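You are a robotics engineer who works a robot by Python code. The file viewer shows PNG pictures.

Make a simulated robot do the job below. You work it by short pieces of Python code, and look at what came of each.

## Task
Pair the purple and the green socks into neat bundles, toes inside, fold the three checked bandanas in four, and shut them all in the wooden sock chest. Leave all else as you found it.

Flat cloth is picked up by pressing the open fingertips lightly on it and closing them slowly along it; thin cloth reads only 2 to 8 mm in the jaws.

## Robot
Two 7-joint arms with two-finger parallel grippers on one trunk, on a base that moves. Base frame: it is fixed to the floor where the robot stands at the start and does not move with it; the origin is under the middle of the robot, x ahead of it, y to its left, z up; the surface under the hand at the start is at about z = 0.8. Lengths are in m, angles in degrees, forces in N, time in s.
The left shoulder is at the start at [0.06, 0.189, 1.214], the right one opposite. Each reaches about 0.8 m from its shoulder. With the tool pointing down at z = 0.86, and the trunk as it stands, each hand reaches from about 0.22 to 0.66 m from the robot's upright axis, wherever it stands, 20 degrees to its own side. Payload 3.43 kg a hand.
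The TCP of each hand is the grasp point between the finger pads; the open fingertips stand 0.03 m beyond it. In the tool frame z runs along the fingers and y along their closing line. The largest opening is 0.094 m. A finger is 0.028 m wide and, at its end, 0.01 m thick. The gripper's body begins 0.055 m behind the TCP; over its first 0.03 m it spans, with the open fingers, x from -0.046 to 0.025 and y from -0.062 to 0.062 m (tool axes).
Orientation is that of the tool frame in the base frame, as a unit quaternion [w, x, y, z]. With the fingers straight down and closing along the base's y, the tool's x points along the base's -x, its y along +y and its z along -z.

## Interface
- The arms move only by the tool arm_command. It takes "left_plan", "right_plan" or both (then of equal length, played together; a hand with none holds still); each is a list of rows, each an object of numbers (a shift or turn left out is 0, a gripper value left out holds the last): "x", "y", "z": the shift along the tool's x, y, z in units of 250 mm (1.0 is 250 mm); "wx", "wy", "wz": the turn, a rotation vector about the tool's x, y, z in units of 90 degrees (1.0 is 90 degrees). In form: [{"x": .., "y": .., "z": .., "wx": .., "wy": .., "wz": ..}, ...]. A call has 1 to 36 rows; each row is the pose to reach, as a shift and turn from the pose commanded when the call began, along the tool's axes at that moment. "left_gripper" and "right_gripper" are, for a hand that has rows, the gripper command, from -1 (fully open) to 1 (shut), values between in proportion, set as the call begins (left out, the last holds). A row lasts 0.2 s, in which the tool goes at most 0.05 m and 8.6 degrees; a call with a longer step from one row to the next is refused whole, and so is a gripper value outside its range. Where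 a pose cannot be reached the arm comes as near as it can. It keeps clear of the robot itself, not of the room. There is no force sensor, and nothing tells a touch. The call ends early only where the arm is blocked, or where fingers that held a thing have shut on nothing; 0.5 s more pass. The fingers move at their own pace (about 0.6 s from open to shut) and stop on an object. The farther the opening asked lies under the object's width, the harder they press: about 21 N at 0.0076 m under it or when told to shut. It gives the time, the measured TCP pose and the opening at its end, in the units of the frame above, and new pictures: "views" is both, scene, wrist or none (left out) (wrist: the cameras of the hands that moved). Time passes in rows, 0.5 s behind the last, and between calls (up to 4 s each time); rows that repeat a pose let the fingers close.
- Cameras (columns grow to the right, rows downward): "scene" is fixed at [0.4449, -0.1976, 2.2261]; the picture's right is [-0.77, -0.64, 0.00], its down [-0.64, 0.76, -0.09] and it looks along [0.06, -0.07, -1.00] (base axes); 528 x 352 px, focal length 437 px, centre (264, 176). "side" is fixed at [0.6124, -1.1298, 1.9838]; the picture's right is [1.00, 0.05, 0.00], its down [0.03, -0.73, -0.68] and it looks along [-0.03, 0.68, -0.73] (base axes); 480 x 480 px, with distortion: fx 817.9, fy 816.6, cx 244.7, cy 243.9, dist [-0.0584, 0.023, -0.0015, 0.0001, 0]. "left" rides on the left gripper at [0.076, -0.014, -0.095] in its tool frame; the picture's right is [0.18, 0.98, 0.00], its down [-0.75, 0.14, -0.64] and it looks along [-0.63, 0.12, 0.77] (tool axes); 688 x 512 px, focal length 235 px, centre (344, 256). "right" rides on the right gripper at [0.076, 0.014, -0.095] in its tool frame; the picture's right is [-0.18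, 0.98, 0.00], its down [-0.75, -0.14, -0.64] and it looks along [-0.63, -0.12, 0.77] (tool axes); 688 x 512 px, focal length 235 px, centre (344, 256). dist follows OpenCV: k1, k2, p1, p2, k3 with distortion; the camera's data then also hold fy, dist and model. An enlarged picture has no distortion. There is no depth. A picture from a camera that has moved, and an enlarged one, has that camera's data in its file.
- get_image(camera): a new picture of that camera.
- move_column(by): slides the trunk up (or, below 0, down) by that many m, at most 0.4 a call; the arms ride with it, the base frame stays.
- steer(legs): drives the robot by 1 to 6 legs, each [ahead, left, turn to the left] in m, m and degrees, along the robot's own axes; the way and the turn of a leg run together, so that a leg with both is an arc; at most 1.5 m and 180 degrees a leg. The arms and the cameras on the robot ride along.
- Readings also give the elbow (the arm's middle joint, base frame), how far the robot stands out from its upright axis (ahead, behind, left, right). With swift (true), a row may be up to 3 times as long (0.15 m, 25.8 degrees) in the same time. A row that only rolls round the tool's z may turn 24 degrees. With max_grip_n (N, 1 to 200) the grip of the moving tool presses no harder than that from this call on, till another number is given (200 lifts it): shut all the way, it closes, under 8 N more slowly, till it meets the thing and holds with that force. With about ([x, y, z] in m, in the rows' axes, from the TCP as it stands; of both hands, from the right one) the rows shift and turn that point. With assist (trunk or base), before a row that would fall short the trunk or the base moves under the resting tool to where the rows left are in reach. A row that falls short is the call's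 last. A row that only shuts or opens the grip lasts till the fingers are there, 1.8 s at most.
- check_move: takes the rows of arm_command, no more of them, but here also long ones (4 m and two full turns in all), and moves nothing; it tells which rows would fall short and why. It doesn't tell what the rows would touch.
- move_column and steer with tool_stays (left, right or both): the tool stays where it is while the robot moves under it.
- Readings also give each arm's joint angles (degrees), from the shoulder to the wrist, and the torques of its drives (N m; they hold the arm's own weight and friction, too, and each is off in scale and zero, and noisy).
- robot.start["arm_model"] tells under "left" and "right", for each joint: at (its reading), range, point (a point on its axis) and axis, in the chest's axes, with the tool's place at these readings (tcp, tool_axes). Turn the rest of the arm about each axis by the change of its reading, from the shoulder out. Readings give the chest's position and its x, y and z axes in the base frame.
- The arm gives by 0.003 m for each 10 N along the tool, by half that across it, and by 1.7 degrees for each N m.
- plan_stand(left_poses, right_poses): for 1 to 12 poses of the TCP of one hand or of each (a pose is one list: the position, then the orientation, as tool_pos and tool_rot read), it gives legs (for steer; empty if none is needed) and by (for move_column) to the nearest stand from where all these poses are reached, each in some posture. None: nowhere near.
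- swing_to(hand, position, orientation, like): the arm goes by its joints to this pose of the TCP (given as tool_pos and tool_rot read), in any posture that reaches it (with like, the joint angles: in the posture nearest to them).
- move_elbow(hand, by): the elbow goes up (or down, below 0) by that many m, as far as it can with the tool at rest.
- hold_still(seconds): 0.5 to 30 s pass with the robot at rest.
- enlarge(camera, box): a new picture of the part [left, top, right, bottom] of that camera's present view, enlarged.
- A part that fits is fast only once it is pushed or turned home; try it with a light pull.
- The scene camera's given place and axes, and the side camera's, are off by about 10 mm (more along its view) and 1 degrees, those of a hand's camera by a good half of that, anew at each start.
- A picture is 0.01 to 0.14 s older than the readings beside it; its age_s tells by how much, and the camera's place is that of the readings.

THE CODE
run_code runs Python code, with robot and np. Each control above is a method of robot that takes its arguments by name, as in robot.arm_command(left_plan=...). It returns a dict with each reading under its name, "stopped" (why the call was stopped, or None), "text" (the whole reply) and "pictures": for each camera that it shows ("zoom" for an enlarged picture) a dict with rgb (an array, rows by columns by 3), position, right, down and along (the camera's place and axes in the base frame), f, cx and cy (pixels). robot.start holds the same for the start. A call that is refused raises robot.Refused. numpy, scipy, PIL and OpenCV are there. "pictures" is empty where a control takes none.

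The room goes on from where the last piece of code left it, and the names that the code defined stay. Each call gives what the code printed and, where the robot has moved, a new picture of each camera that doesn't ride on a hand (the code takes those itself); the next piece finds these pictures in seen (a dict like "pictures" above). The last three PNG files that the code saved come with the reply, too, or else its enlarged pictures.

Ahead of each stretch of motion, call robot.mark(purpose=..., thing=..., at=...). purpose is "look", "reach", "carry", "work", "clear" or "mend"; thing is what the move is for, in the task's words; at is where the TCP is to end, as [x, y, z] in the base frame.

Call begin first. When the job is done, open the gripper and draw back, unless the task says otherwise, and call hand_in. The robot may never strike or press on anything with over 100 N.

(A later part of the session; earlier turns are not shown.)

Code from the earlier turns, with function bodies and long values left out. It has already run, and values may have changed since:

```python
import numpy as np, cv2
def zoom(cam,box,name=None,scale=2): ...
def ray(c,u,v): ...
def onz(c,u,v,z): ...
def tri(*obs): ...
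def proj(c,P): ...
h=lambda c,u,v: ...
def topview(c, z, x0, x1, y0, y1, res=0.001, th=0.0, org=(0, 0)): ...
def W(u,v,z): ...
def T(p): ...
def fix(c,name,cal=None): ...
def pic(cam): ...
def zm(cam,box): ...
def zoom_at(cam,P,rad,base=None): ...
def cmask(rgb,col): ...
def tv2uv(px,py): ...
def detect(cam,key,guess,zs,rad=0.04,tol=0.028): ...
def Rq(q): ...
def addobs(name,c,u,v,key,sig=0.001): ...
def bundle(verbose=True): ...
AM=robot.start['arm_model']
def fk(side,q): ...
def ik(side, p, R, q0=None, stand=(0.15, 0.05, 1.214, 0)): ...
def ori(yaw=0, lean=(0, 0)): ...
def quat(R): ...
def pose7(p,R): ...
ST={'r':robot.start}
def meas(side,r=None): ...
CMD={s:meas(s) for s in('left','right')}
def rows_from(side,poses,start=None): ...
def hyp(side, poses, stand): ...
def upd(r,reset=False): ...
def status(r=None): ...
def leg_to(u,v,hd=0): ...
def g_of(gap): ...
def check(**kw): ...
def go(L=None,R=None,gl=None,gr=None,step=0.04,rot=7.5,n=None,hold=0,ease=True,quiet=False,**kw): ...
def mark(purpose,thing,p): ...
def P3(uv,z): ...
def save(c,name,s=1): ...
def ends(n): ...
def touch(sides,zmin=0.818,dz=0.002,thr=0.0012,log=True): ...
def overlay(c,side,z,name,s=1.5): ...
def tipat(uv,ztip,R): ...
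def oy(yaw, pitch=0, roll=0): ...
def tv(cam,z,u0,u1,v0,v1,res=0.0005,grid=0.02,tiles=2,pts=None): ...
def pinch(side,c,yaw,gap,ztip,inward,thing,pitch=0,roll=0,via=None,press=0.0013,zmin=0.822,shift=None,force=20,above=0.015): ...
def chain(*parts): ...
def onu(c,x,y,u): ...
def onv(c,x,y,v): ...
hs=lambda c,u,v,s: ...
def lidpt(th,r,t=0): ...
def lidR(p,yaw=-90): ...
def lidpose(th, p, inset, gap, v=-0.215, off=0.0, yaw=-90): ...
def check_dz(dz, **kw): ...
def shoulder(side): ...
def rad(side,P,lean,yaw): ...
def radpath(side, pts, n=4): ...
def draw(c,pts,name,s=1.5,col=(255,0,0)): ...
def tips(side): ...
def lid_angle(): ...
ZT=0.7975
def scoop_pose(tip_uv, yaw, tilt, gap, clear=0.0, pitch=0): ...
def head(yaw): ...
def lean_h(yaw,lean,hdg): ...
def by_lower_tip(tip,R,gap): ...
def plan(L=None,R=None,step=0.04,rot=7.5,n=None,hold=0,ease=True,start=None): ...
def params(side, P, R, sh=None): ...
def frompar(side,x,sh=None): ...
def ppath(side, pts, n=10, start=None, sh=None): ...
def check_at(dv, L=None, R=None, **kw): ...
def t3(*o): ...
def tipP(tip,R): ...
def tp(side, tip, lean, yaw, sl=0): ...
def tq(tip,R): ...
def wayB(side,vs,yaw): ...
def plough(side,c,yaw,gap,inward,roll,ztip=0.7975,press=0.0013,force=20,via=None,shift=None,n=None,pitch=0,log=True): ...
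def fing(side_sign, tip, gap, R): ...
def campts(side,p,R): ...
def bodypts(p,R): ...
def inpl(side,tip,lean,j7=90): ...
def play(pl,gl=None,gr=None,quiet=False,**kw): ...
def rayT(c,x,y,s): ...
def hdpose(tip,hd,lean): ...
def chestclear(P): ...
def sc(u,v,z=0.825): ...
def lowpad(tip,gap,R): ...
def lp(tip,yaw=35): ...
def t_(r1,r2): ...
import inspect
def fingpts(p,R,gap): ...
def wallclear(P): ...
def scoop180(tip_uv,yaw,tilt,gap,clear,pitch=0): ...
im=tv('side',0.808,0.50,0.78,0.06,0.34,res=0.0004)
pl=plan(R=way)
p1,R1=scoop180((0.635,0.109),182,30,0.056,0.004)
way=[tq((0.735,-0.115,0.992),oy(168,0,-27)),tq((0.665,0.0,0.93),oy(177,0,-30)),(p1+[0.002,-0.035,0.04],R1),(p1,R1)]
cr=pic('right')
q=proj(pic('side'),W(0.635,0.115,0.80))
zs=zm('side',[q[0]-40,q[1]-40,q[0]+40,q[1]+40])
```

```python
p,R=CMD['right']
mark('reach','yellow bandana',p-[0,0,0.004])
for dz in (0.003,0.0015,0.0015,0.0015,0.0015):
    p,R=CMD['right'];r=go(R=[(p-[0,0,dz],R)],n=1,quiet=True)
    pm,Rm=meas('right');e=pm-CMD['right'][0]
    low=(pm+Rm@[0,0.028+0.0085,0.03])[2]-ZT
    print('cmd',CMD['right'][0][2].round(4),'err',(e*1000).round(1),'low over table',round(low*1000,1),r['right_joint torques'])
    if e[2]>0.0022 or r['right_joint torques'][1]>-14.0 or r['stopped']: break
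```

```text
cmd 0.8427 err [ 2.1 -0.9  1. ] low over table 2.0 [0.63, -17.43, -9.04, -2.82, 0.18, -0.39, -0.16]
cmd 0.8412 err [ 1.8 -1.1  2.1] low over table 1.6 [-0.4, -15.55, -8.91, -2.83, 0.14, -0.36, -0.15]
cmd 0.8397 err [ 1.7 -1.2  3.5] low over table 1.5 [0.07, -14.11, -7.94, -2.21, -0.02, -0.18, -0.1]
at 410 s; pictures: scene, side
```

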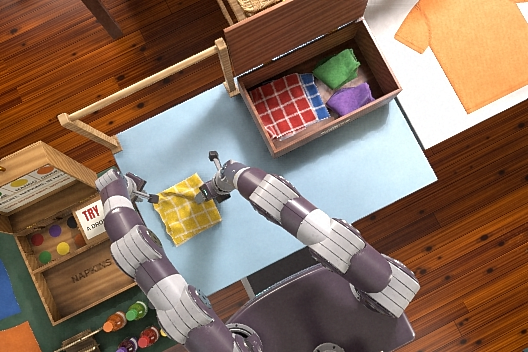

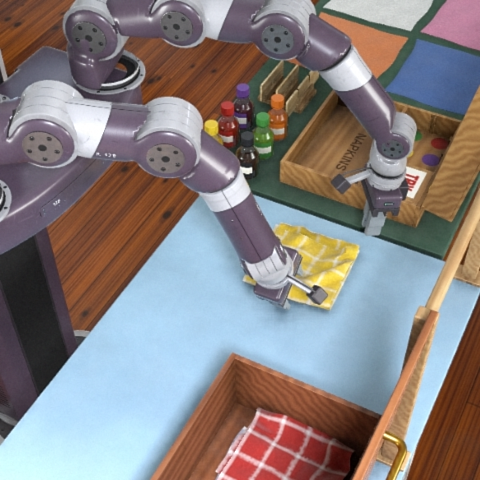

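```python
a=scoop180((0.635,0.109),182,30,0.056,0.0022); b=scoop180((0.635,0.115),182,30,0.056,0.0020)
mark('reach','yellow bandana',b[0])
play({'right':[a,b]})
pm,Rm=meas('right');print('low',((pm+Rm@[0,0.028+0.0085,0.03])[2]-ZT)*1000, ST['r']['right_joint torques'])
zr=zm('right',[270,160,430,280]); save(zr,'a.png',1.5)
```

```text
left pos [0.7301 0.3031 0.8839] err mm [-0.4  2.5 -1. ] deg [0.1 0.1 0.1] gap 0.0125 q [12.6, 74.5, 3.9, 62.0, -0.1, 44.4, 22.9]
right pos [0.6362 0.1235 0.845 ] err mm [ 1.5 -0.7  1.3] deg [-0.1 -0.2 -0.1] gap 0.0559 q [-27.3, 72.5, 12.5, 73.4, -104.6, -27.7, -45.2]
t 410.8 stand [0.1818 0.004 ] 0.0 chest z 1.2357 stopped None
low 3.291332795742452 [0.72, -16.72, -9.52, -2.91, 0.08, -0.49, -0.06]
at 411 s; pictures: scene, side, a.png
```

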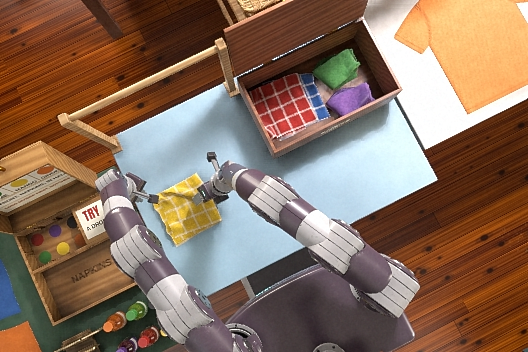

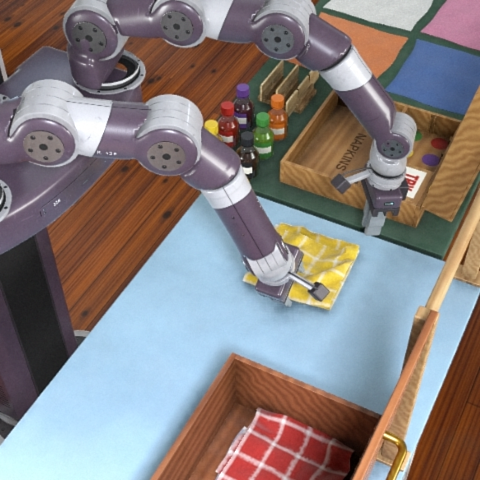

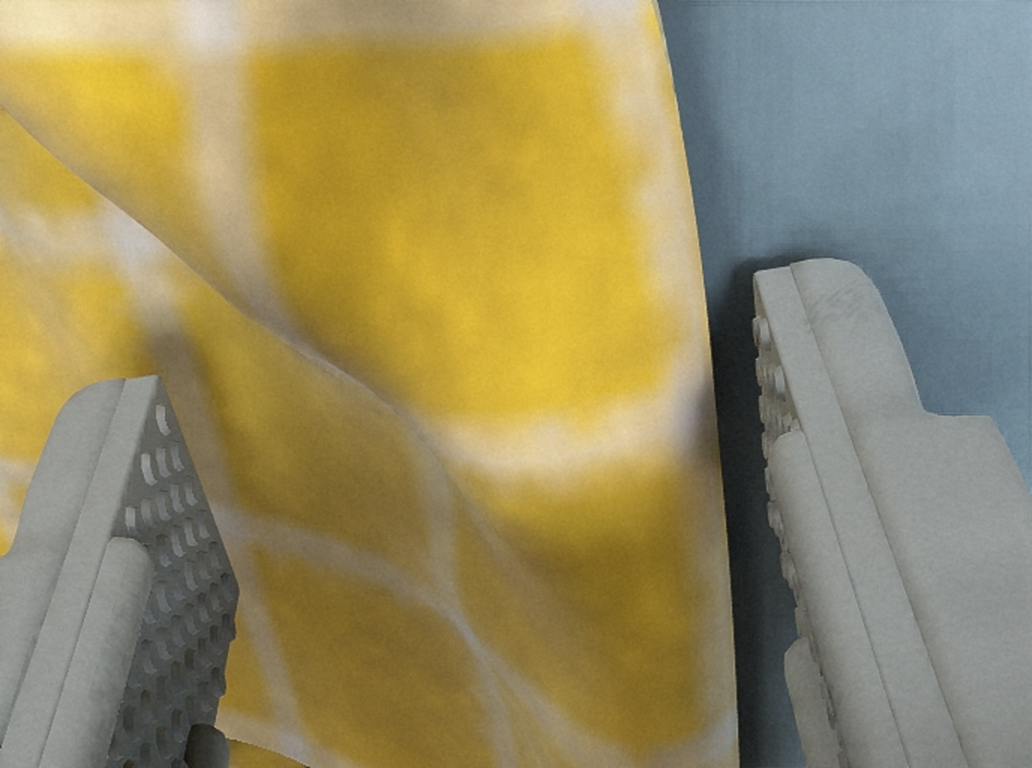

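```python
for z in (0.803,0.808,0.813): print(z,T(onz(*hs(zr,712,340,1.5),z)).round(4),T(onz(*hs(zr,754,272,1.5),z)).round(4))
print(np.array(tips('right')).round(4))
im=tv('scene',0.808,0.52,0.76,0.06,0.20,res=0.0003); save(im,'a.png',1.2)
im=tv('side',0.808,0.52,0.76,0.06,0.20,res=0.0003); save(im,'b.png',1.2)
```

```text
0.803 [0.639 0.121 0.803] [0.6472 0.1162 0.803 ]
0.808 [0.6423 0.1187 0.808 ] [0.6501 0.1141 0.808 ]
0.813 [0.6456 0.1164 0.813 ] [0.6531 0.1119 0.813 ]
[[0.6209 0.1622 0.8329]
 [0.6226 0.1138 0.805 ]
 [0.6489 0.1632 0.833 ]
 [0.6506 0.1148 0.8051]]
at 411 s; pictures: a.png, b.png
```

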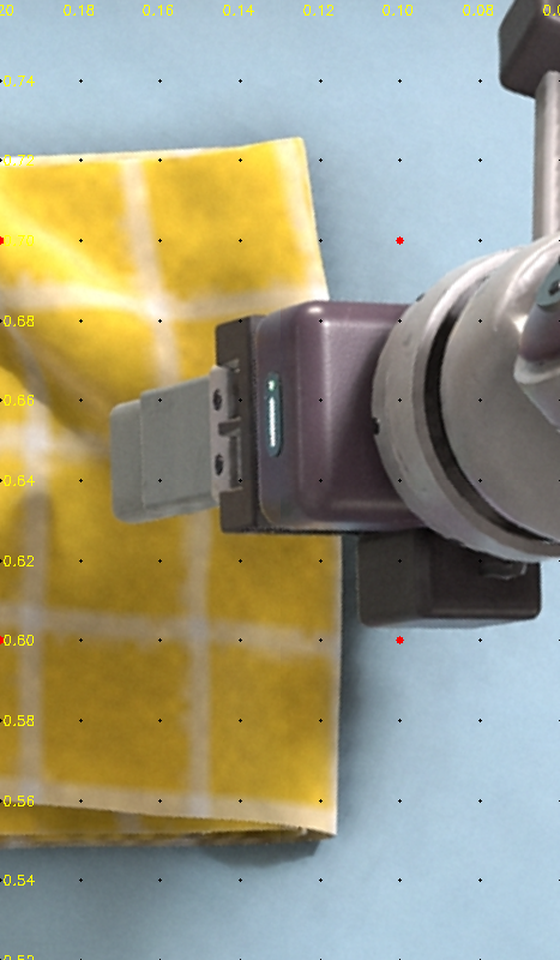

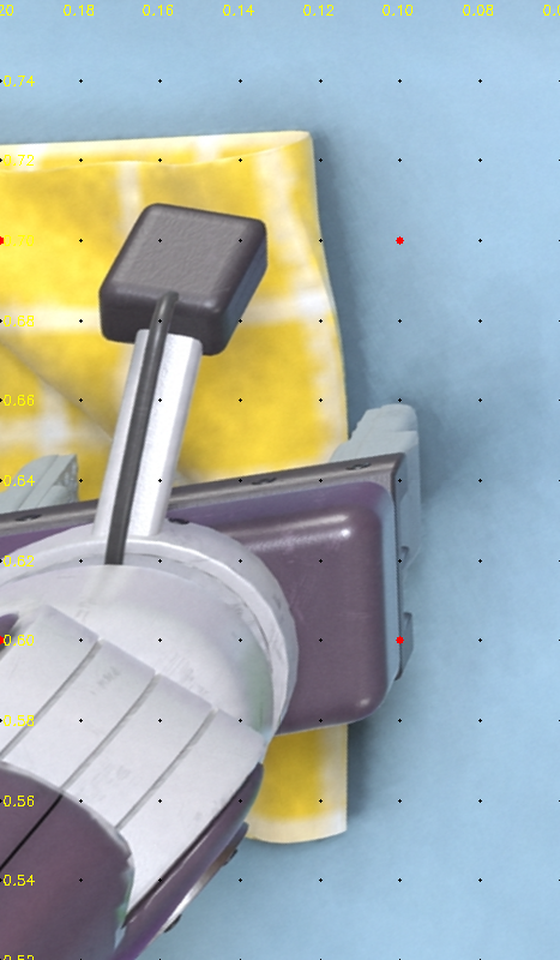

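```python
c=scoop180((0.632,0.143),182,30,0.012,0.0018)
mark('reach','yellow bandana',c[0])
go(R=[c],gr=0.0,n=4,hold=2,ease=False,max_grip_n=15)
print(ST['r']['right_joint torques'])
cr=pic('right'); save(cr,'a.png',1.5)
zr=zm('right',[270,160,430,280]); save(zr,'b.png',1.3)
```

```text
left pos [0.7301 0.3029 0.8839] err mm [-0.5  2.4 -1. ] deg [0.1 0.1 0.1] gap 0.0125 q [12.6, 74.5, 3.9, 62.1, -0.1, 44.4, 22.9]
right pos [0.6338 0.1325 0.8341] err mm [ 1.4 -0.7  1.6] deg [-0.   0.   0.1] gap 0.012 q [-28.4, 75.1, 11.9, 71.1, -104.6, -27.7, -44.1]
t 412.6 stand [0.1818 0.004 ] 0.0 chest z 1.2357 stopped None
[0.4, -16.66, -9.58, -2.45, 0.09, -0.37, -0.12]
at 413 s; pictures: scene, side, a.png, b.png
```

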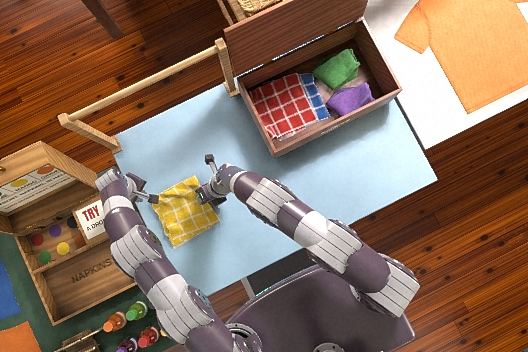

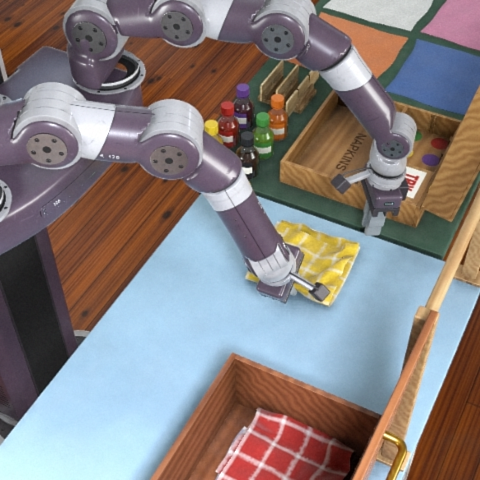

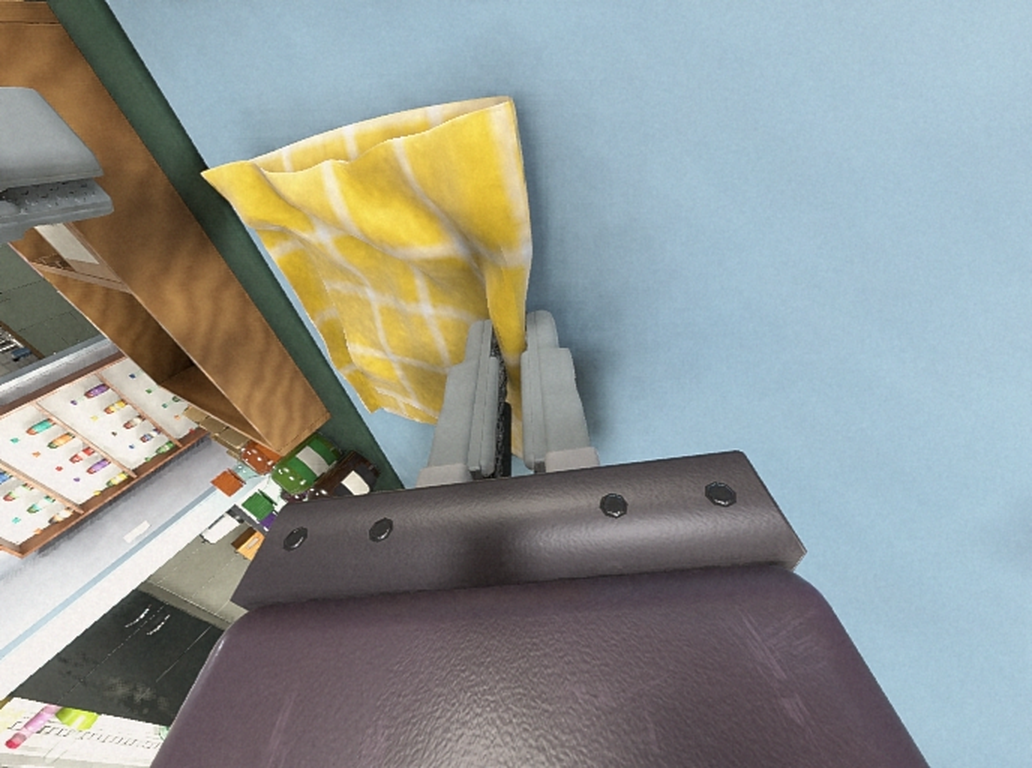

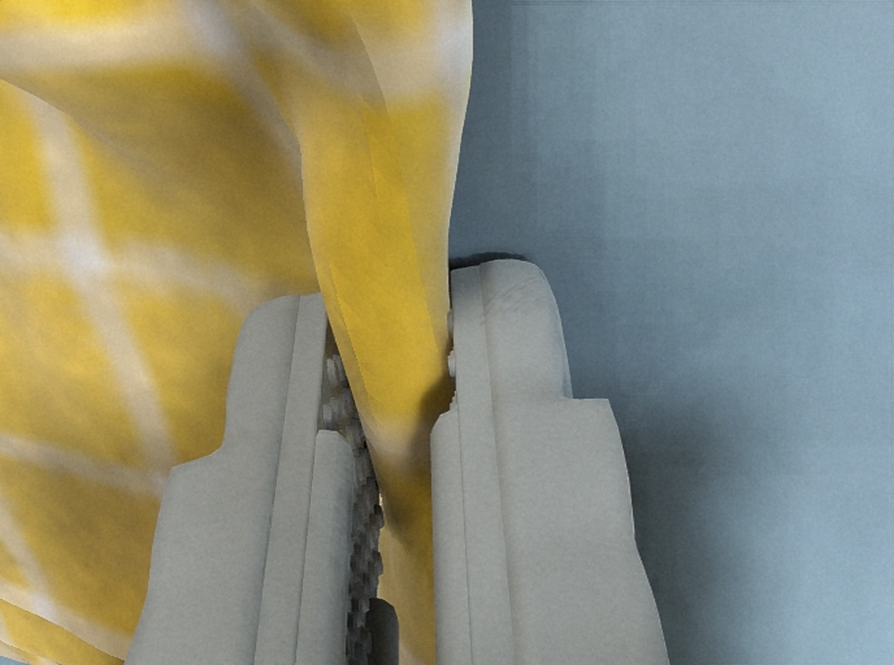

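```python
way=[tq((0.632,0.155,0.86),oy(182,0,-28)),tq((0.645,0.15,0.95),oy(181,0,-22)),tq((0.675,0.10,1.03),oy(180,0,-18))]
t=check(R=way); assert 'short' not in t
mark('carry','yellow bandana',way[-1][0])
go(R=way,step=0.033)
cr=pic('right'); save(cr,'a.png',1.5)
cd=pic('side');q=proj(cd,W(0.675,0.11,0.95)); print(q)
zs=zm('side',[q[0]-85,q[1]-85,q[0]+85,q[1]+85]); save(zs,'b.png',2)
cl=pic('left'); save(cl,'c.png',1.3)
```

```text
8 rows: every row is in reach
left pos [0.7301 0.303  0.8839] err mm [-0.4  2.4 -1. ] deg [0.1 0.1 0.1] gap 0.0125 q [12.6, 74.5, 3.9, 62.0, -0.1, 44.4, 22.8]
right pos [0.6755 0.0893 1.0601] err mm [ 0.5 -1.4  1.6] deg [ 0.  -0.2  0.1] gap 0.012 q [-25.8, 50.2, -3.6, 88.1, -154.4, -40.0, 6.5]
t 414.7 stand [0.1818 0.004 ] 0.0 chest z 1.2357 stopped None
[304.4183 252.7843]
at 416 s; pictures: scene, side, a.png, b.png, c.png
```

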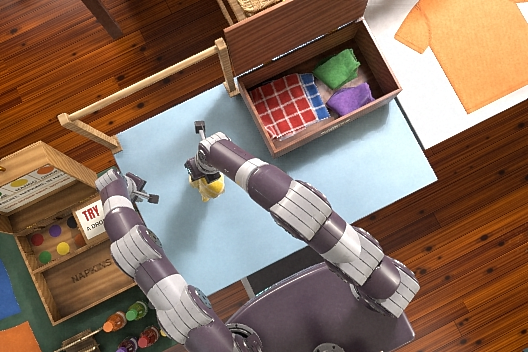

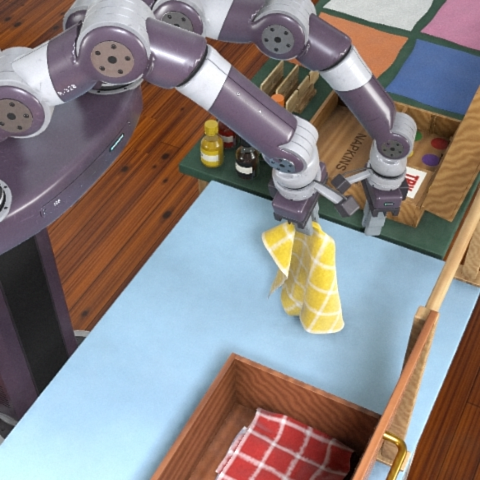

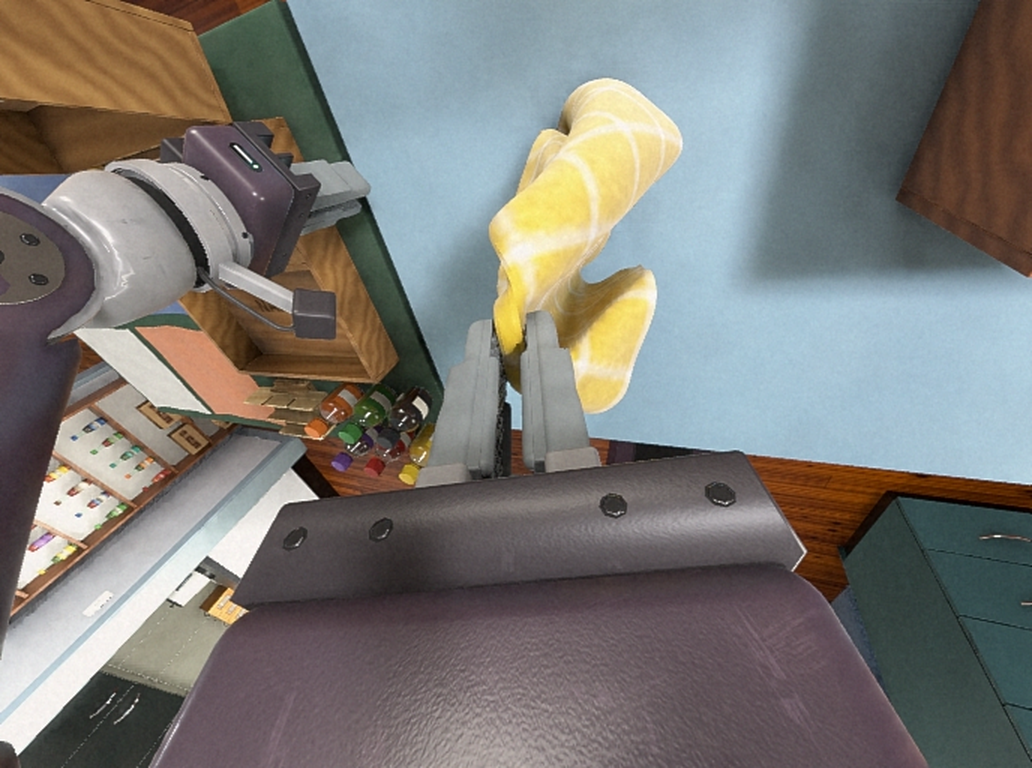

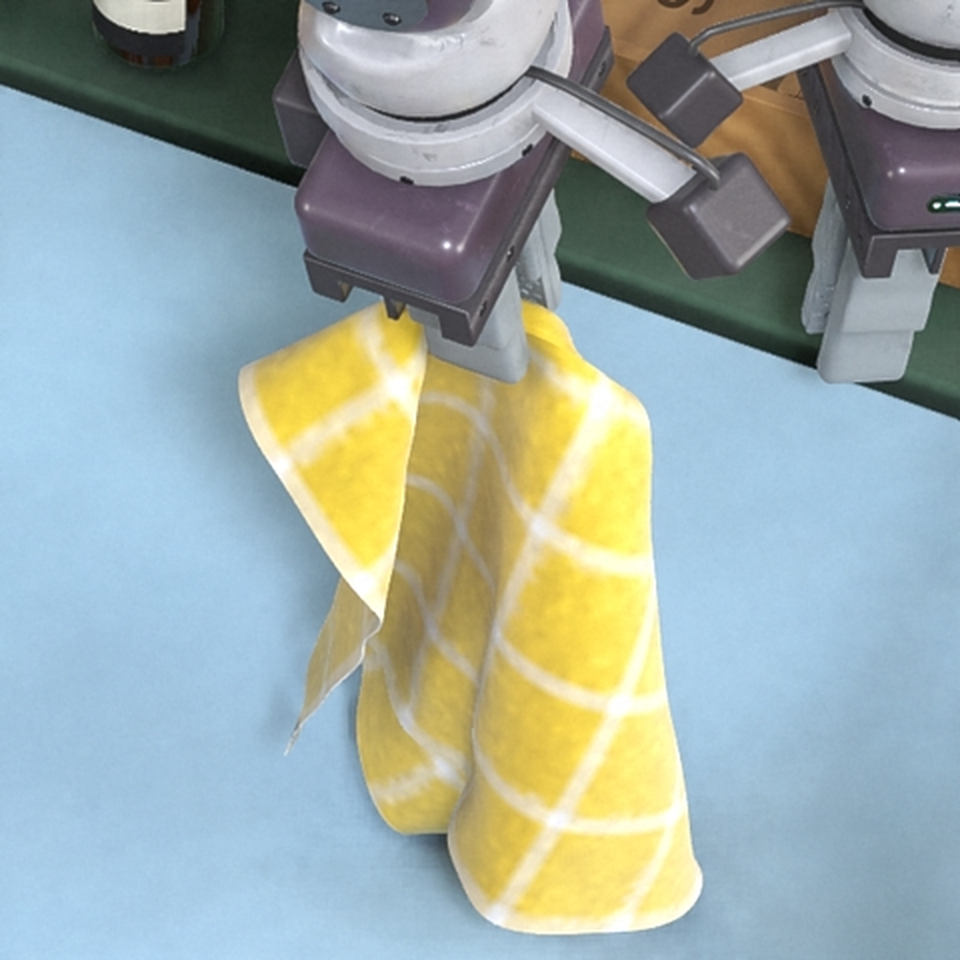

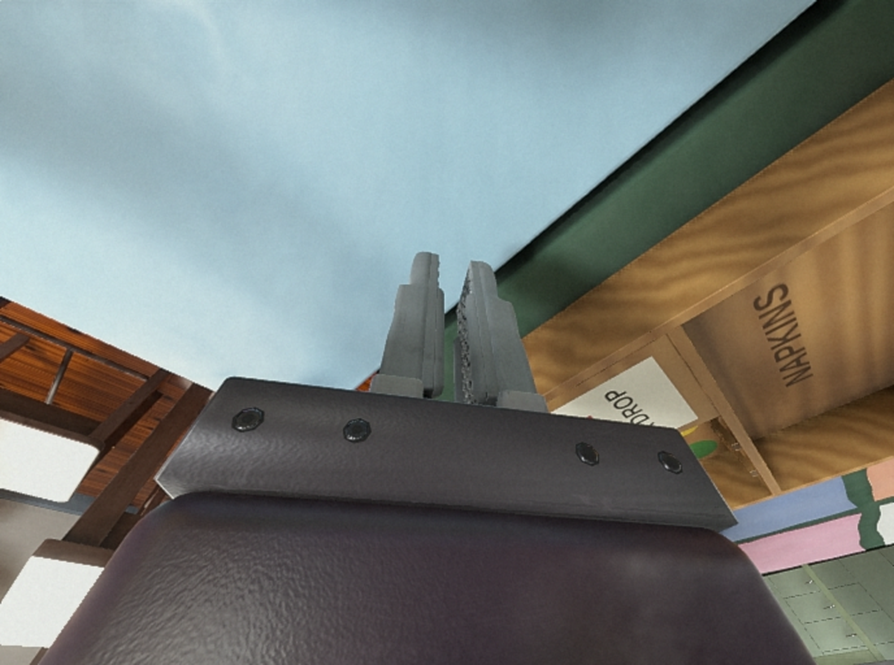

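```python
cs=pic('scene');q=proj(cs,W(0.66,0.11,0.92)); print(q)
zc=zm('scene',[q[0]-32,q[1]-32,q[0]+32,q[1]+32]); save(zc,'a.png',2)
zr=zm('right',[300,40,480,290]); save(zr,'b.png',1.7)
print(t3(hs(zs,700,885,2),hs(cr,600,80,1.5)))
print(t3(hs(zs,500,925,2),hs(cr,682,140,1.5)))
print(t3(hs(zs,245,375,2),hs(cr,595,410,1.5)))
print(t3(hs(zs,380,610,2),hs(cr,652,272,1.5)))
print(t3(hs(zs,648,415,2),hs(cr,492,225,1.5)))
```

```text
[204.6434 186.1098]
(array([0.758 , 0.0922, 0.8201]), array([6.8, 6.8]))
(array([0.7159, 0.0351, 0.8435]), array([5.1, 5.1]))
(array([0.6137, 0.0721, 1.0055]), array([2.3, 2.3]))
(array([0.67  , 0.0473, 0.9537]), array([1.6, 1.6]))
(array([0.7201, 0.1127, 1.0012]), array([5.2, 5.2]))
at 417 s; pictures: a.png, b.png
```

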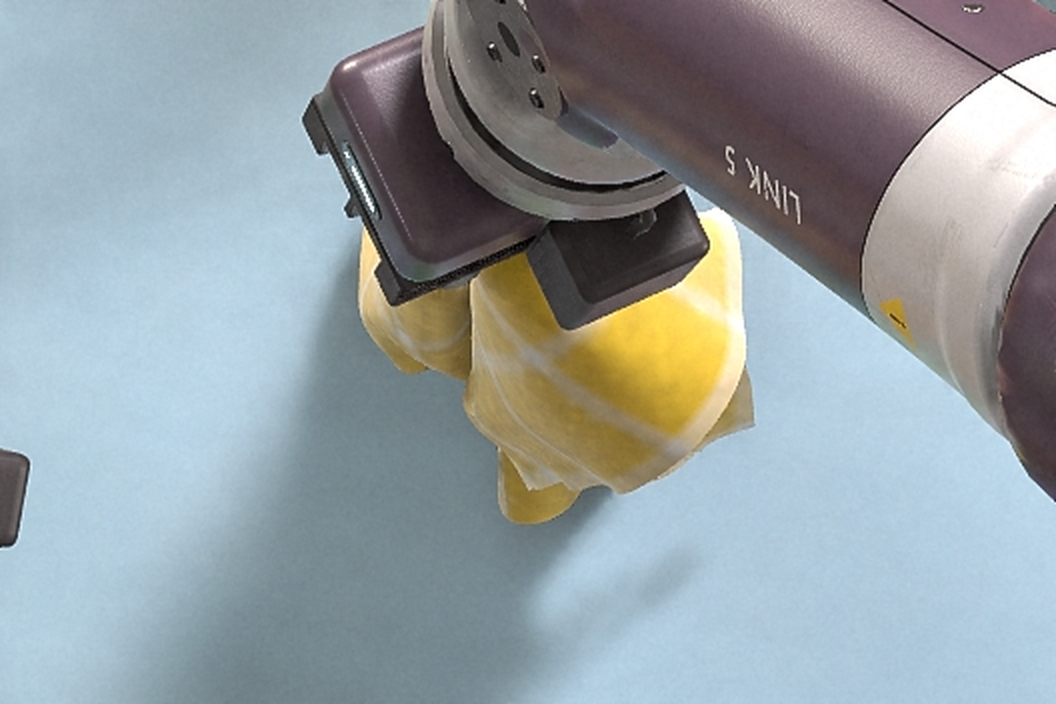

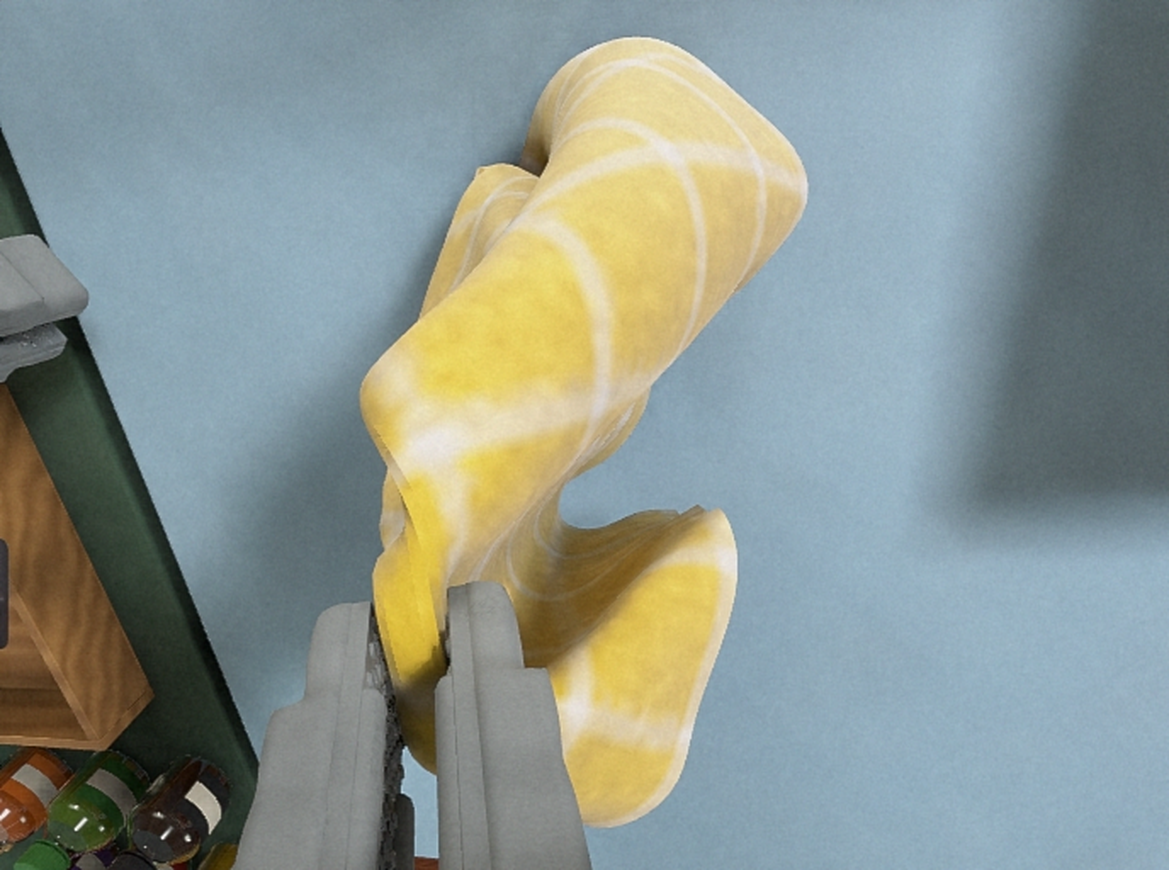

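```python
tipn=meas('right')[0]+0.03*meas('right')[1][:,2];print(tipn)
for k,(a,b) in {'A':((600,400),(425,450)),'B':((540,525),(600,410)),'I':((648,570),(530,225)),'D':((620,705),(670,150)),'E':((555,820),(760,165)),'F':((500,915),(800,187)),'G':((678,815),(655,62))}.items():
    p,e=t3(hs(zs,*a,2),hs(zr,*b,1.7));print(k,p,e,np.linalg.norm(p-tipn).round(3))
cd=pic('side')
z1=zm('side',[260,270,350,345]); save(z1,'a.png',2)
z2=zm('side',[255,205,345,285]); save(z2,'b.png',2)
z3=zm('right',[325,130,375,260]); save(z3,'c.png',1.6)
```

```text
[0.6756 0.0986 1.0316]
A [0.7125 0.0963 1.0196] [3.9 3.9] 0.039
B [0.7053 0.0733 0.9852] [4.4 4.4] 0.061
I [0.7335 0.0906 0.96  ] [4. 4.] 0.092
D [0.7376 0.0668 0.9256] [3.7 3.7] 0.127
E [0.727  0.0487 0.8854] [3.8 3.8] 0.163
F [0.7154 0.0379 0.8445] [4.3 4.3] 0.201
G [0.7536 0.0765 0.8713] [6.3 6.3] 0.18
at 417 s; pictures: a.png, b.png, c.png
```

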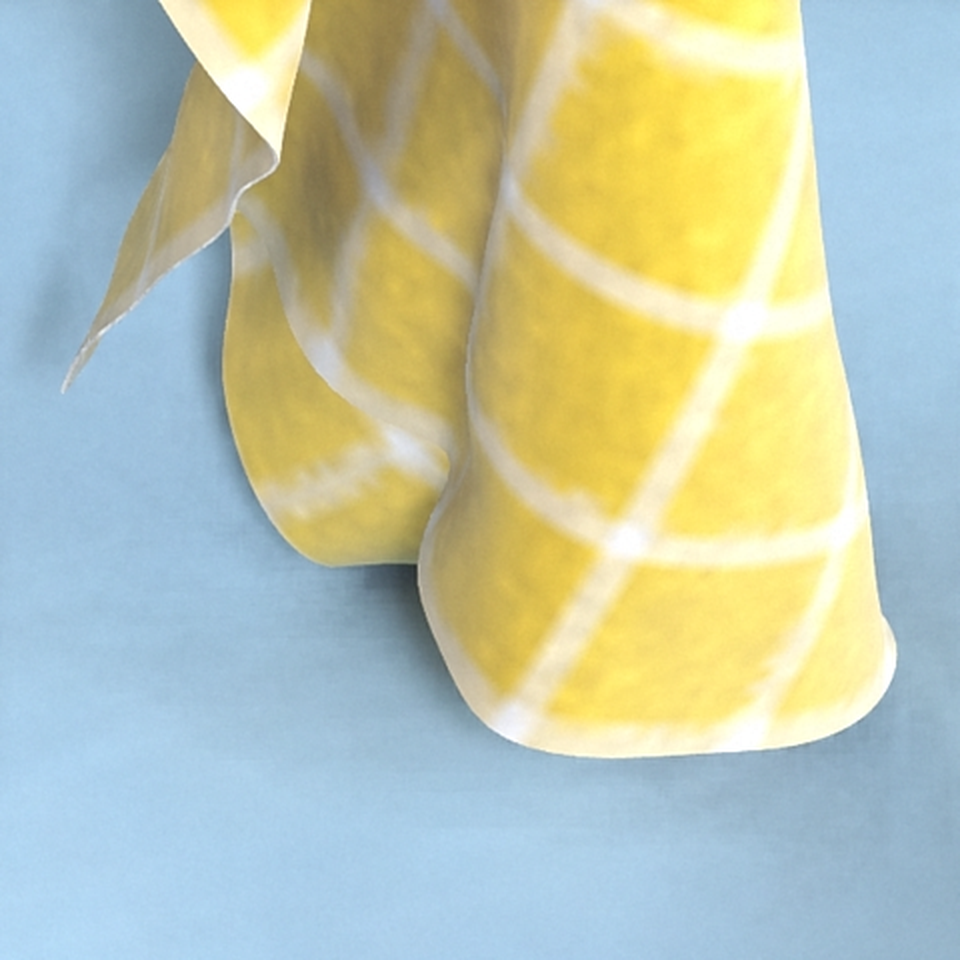

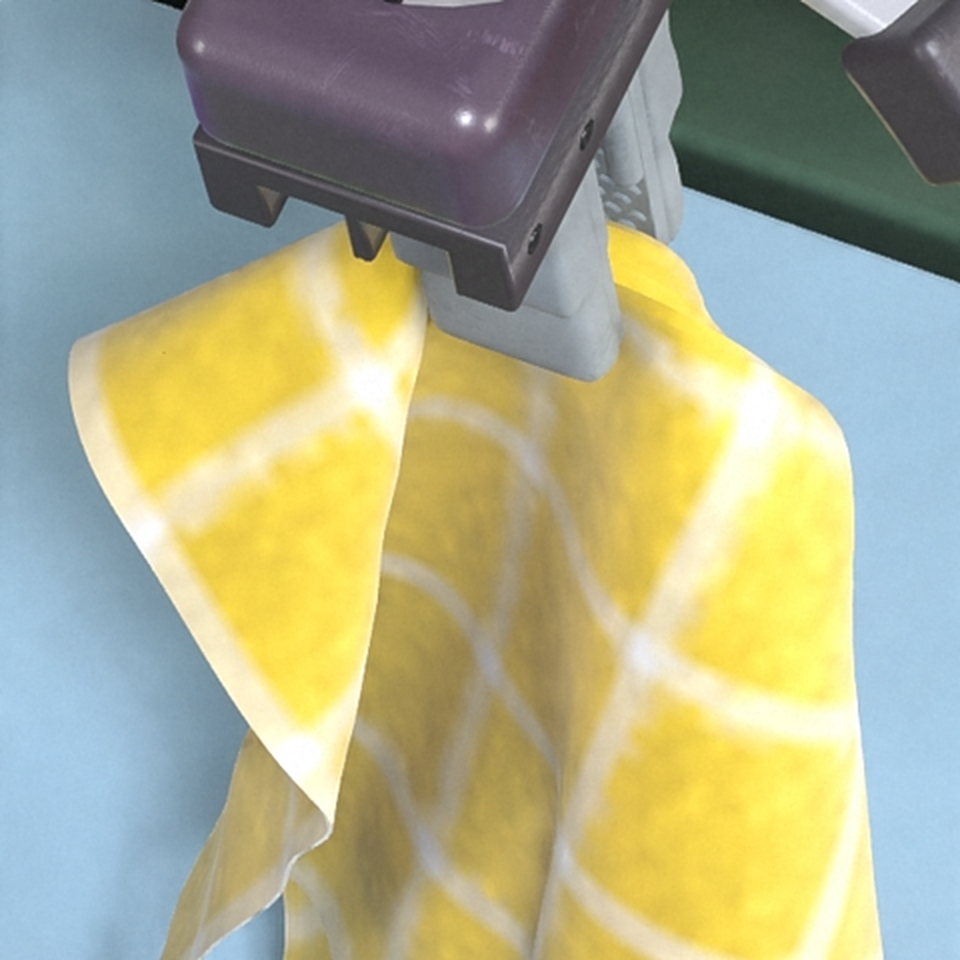

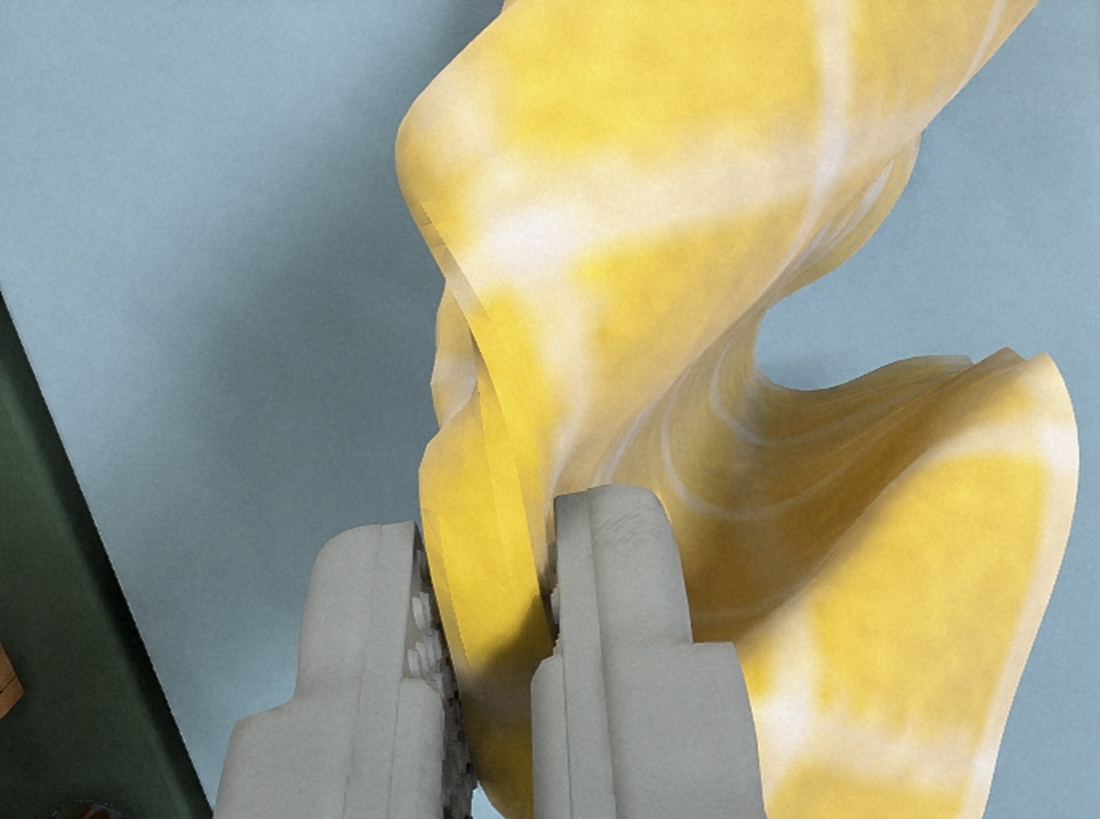

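```python
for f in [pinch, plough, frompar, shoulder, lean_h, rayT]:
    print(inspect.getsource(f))
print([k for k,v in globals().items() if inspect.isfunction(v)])
print('corner4',t3(hs(z1,65,390,2),hs(zc,753,428,2)))
print({k:v for k,v in ST['r'].items() if k not in('text','pictures')})
q=proj(cs,W(0.63,0.10,0.86));zc2=zm('scene',[q[0]-18,q[1]-14,q[0]+18,q[1]+14]); save(zc2,'a.png',2)
```

```text
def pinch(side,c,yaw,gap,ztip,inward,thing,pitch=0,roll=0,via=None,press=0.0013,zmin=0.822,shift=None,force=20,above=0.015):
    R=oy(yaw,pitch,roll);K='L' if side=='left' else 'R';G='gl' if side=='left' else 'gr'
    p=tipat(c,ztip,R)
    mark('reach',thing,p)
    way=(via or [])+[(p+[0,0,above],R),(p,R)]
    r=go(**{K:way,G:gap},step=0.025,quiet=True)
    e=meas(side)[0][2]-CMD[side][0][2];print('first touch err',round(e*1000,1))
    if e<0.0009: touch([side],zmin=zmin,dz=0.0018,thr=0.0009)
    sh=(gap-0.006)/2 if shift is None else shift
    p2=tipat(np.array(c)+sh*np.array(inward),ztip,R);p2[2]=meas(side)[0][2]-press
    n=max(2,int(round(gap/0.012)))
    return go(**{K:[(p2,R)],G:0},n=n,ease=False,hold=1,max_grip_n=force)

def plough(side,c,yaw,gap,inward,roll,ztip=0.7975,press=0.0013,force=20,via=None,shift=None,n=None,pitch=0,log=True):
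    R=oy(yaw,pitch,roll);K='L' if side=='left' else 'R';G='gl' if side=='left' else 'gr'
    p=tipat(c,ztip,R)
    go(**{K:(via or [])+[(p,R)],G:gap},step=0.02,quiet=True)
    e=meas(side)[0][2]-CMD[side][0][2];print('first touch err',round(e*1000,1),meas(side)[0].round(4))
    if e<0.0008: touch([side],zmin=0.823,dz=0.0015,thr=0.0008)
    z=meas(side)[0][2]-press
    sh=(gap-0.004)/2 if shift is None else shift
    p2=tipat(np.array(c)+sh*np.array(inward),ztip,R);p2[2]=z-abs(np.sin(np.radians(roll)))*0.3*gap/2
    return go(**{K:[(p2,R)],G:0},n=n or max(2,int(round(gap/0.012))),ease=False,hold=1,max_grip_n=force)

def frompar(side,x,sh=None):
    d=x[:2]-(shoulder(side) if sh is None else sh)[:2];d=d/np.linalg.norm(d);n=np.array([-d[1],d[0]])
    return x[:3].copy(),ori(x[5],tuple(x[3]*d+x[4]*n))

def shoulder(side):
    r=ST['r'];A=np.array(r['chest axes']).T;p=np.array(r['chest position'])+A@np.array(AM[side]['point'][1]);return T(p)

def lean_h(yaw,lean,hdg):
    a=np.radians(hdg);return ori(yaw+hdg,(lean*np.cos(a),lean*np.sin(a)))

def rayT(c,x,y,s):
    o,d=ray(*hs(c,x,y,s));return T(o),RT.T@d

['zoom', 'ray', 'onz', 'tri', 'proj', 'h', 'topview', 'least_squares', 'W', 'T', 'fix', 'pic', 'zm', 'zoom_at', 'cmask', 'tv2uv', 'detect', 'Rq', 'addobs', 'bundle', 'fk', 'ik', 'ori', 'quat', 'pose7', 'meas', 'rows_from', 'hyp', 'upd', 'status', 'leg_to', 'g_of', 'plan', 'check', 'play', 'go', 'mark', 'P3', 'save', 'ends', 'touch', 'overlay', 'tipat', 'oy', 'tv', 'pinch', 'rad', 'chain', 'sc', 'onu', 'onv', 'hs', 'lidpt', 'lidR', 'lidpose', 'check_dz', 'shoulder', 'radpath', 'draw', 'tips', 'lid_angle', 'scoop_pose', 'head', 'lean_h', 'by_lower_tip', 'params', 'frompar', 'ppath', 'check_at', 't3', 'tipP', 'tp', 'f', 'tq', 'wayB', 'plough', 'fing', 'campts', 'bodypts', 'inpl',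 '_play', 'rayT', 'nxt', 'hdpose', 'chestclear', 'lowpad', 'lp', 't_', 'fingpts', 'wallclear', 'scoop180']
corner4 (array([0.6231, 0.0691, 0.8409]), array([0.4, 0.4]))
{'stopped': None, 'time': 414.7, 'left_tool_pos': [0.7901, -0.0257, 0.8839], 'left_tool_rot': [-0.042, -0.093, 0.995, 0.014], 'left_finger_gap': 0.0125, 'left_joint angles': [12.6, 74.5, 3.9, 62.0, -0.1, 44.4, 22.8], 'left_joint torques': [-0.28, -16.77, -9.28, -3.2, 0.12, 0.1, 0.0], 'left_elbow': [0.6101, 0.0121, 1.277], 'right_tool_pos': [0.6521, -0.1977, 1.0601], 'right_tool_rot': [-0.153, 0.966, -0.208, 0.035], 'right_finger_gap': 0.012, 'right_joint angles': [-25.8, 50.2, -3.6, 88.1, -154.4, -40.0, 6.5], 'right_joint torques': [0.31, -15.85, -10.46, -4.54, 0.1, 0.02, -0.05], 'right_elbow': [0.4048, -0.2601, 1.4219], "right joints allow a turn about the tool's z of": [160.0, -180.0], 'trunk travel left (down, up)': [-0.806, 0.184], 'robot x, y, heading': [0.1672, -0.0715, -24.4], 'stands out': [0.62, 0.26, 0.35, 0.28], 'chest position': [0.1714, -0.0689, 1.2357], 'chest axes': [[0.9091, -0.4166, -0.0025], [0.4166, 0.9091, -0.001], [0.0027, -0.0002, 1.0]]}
at 417 s; pictures: a.png
```

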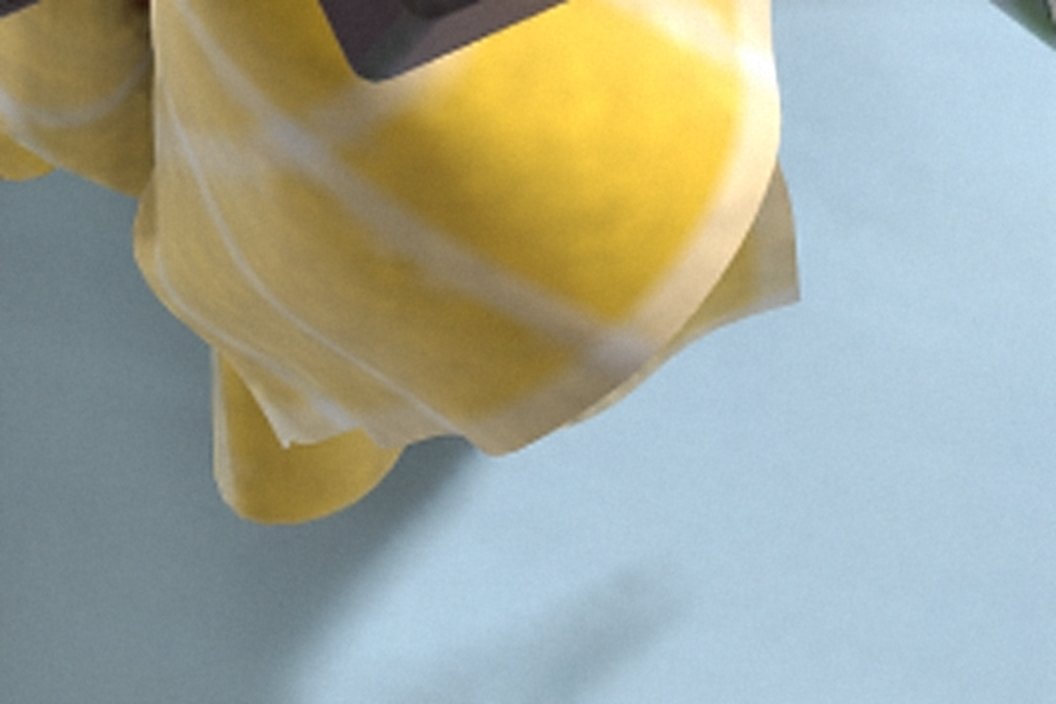

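```python
print(AM['left']['range'])
m=AM['left'];pts=np.array(m['point']);print(pts.round(3),m['tcp'])
print('upper',np.linalg.norm(pts[3]-pts[1]),'fore',np.linalg.norm(pts[5]-pts[3]),'wrist-tcp',np.linalg.norm(np.array(m['tcp'])-pts[5]))
def pose_at(side,tip,lean,yaw,stand,sl=0):
    sh=np.array([stand[0]+0.06,stand[1]+(0.189 if side=='left' else -0.189),stand[2]])
    d=np.array(tip[:2])-sh[:2];d/=np.linalg.norm(d);n=np.array([-d[1],d[0]])
    R=ori(yaw,tuple(lean*d+sl*n));return np.array(tip)-0.03*R[:,2],R
for s in (-0.10,-0.16,-0.22):
    print('stand v',s)
    for side,v,yaw in (('left',-0.175,-45),('right',-0.32,45)):
        q=[0,60,5,70,0,30,yaw]
        for (u,z,lean,cz) in ((0.86,1.29,70,1.33),(0.865,1.18,60,1.25),(0.78,1.10,45,1.23),(0.71,1.02,30,1.23),(0.79,0.96,35,1.23),(0.865,0.86,32,1.2)):
            st=(0.182,s,cz,0);p_,R_=pose_at(side,(u,v,z),lean,yaw,st)
            q,e=ik(side,p_,R_,q,stand=st);print(' ',side,u,z,lean,q.round(0),round(e,4))
```

```text
[[-129.0, 129.0], [-18.0, 155.0], [-26.0, 95.0], [2.0, 147.0], [-164.0, 164.0], [-115.0, 55.0], [-172.0, 172.0]]
[[ 0.058  0.19  -0.1  ]
 [ 0.058  0.19   0.   ]
 [ 0.14   0.16   0.133]
 [ 0.276  0.111  0.206]
 [ 0.349  0.084  0.154]
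 [ 0.446  0.05   0.002]
 [ 0.445  0.049 -0.068]] [0.4441, 0.0492, -0.2034]
upper 0.3102741207384206 fore 0.272748858842709 wrist-tcp 0.20500499993902588
stand v -0.1
  left 0.86 1.29 70 [-23.  33.  20.  81.  -0. -24. -22.] 0.0
  left 0.865 1.18 60 [-23.  38.  16.  77.  -0. -10. -22.] 0.0
  left 0.78 1.1 45 [-26.  30.  21.  86.  -1.  -2. -18.] 0.0
  left 0.71 1.02 30 [-29.  33.  23.  89.   0.   5. -16.] 0.0
  left 0.79 0.96 35 [-26.  51.  20.  72.   1.   2. -20.] 0.0
  left 0.865 0.86 32 [-23.  82.   6.  39.   0.  21. -22.] 0.0
  right 0.86 1.29 70 [  3.  26.  19.  97.  -0. -32. -48.] 0.0
  right 0.865 1.18 60 [  3.  29.  16.  92.  -0. -18. -48.] 0.0
  right 0.78 1.1 45 [  3.  21.  22. 102.  -1. -10. -48.] 0.0
  right 0.71 1.02 30 [  4.  24.  26. 105.  -1.  -5. -48.] 0.0
  right 0.79 0.96 35 [  3.  44.  21.  90.  -1. -10. -48.] 0.0
  right 0.865 0.86 32 [  3.  67.  14.  62.   1.   6. -49.] 0.0
stand v -0.16
  left 0.86 1.29 70 [-18.  36.   7.  95.   0. -29. -27.] 0.0
  left 0.865 1.18 60 [-18.  40.   4.  90.   0. -15. -27.] 0.0
  left 0.78 1.1 45 [-21.  32.  10. 100.  -0.  -7. -24.] 0.0
  left 0.71 1.02 30 [-24.  35.  12. 103.  -1.  -1. -20.] 0.0
  left 0.79 0.96 35 [-20.  53.  10.  86.  -0.  -4. -25.] 0.0
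  left 0.865 0.86 32 [-18.  77.   4.  54.  -0.  13. -27.] 0.0
  right 0.86 1.29 70 [ -3.  28.  16.  99.  -0. -32. -42.] 0.0
  right 0.865 1.18 60 [ -3.  31.  13.  95.  -0. -19. -42.] 0.0
  right 0.78 1.1 45 [ -3.  23.  19. 104.  -1. -11. -41.] 0.0
  right 0.71 1.02 30 [ -3.  25.  22. 108.  -1.  -5. -40.] 0.0
  right 0.79 0.96 35 [ -3.  45.  18.  92.  -1. -10. -41.] 0.0
  right 0.865 0.86 32 [ -3.  69.  10.  64.   1.   5. -43.] 0.0
stand v -0.22
  left 0.86 1.29 70 [-13.  31.  13.  97.   0. -30. -32.] 0.0
  left 0.865 1.18 60 [-13.  35.  10.  92.   0. -16. -32.] 0.0
  left 0.78 1.1 45 [-15.  28.  14. 102.   0.  -9. -30.] 0.0
  left 0.71 1.02 30 [-17.  30.  17. 105.   0.  -3. -28.] 0.0
  left 0.79 0.96 35 [-15.  49.  13.  90.   0.  -7. -30.] 0.0
  left 0.865 0.86 32 [-13.  72.   9.  58.  -0.   9. -32.] 0.0
  right 0.86 1.29 70 [ -8.  29.  15.  98.  -0. -32. -37.] 0.0
  right 0.865 1.18 60 [ -8.  32.  12.  94.  -1. -18. -36.] 0.0
  right 0.78 1.1 45 [ -9.  25.  17. 104.  -1. -10. -35.] 0.0
  right 0.71 1.02 30 [-11.  28.  20. 107.  -2.  -5. -33.] 0.0
  right 0.79 0.96 35 [ -9.  47.  16.  92.  -1.  -9. -35.] 0.0
  right 0.865 0.86 32 [ -8.  70.   8.  63.   1.   6. -38.] 0.0
at 417 s; pictures: none, as the robot has not moved
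```

```python
for z in (0.84,0.86,0.88,0.90):
    print(z,'scene bottom edge',T(onz(*hs(zc2,660,360,2),z)).round(3),T(onz(*hs(zc2,570,425,2),z)).round(3),'side',T(onz(*hs(z1,130,220,2),z)).round(3),T(onz(*hs(z1,195,65,2),z)).round(3))
print('near edge',t3(hs(z1,155,290,2),hs(zc2,792,225,2)),t3(hs(z1,228,235,2),hs(zc2,778,160,2)))
for z in (0.84,0.86,0.88): print('corner1',T(onz(*hs(zc2,288,445,2),z)).round(3))
print(shoulder('left'),shoulder('right'),T(np.array(ST['r']['left_elbow'])),T(np.array(ST['r']['right_elbow'])))
```

```text
0.84 scene bottom edge [0.624 0.087 0.84 ] [0.622 0.101 0.84 ] side [0.616 0.109 0.84 ] [0.611 0.145 0.84 ]
0.86 scene bottom edge [0.622 0.086 0.86 ] [0.62  0.099 0.86 ] side [0.624 0.093 0.86 ] [0.618 0.129 0.86 ]
0.88 scene bottom edge [0.62  0.085 0.88 ] [0.618 0.098 0.88 ] side [0.631 0.078 0.88 ] [0.626 0.113 0.88 ]
0.9 scene bottom edge [0.618 0.083 0.9  ] [0.616 0.096 0.9  ] side [0.638 0.063 0.9  ] [0.633 0.097 0.9  ]
near edge (array([0.6338, 0.0669, 0.8739]), array([6.4, 6.4])) (array([0.6429, 0.0661, 0.8929]), array([10.2, 10.2]))
corner1 [0.635 0.133 0.84 ]
corner1 [0.633 0.131 0.86 ]
corner1 [0.631 0.129 0.88 ]
[0.2434 0.1974 1.2358] [ 0.2419 -0.1803  1.2363] [0.5506 0.2631 1.277 ] [ 0.4761 -0.0696  1.4219]
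at 417 s; pictures: none, as the robot has not moved
```

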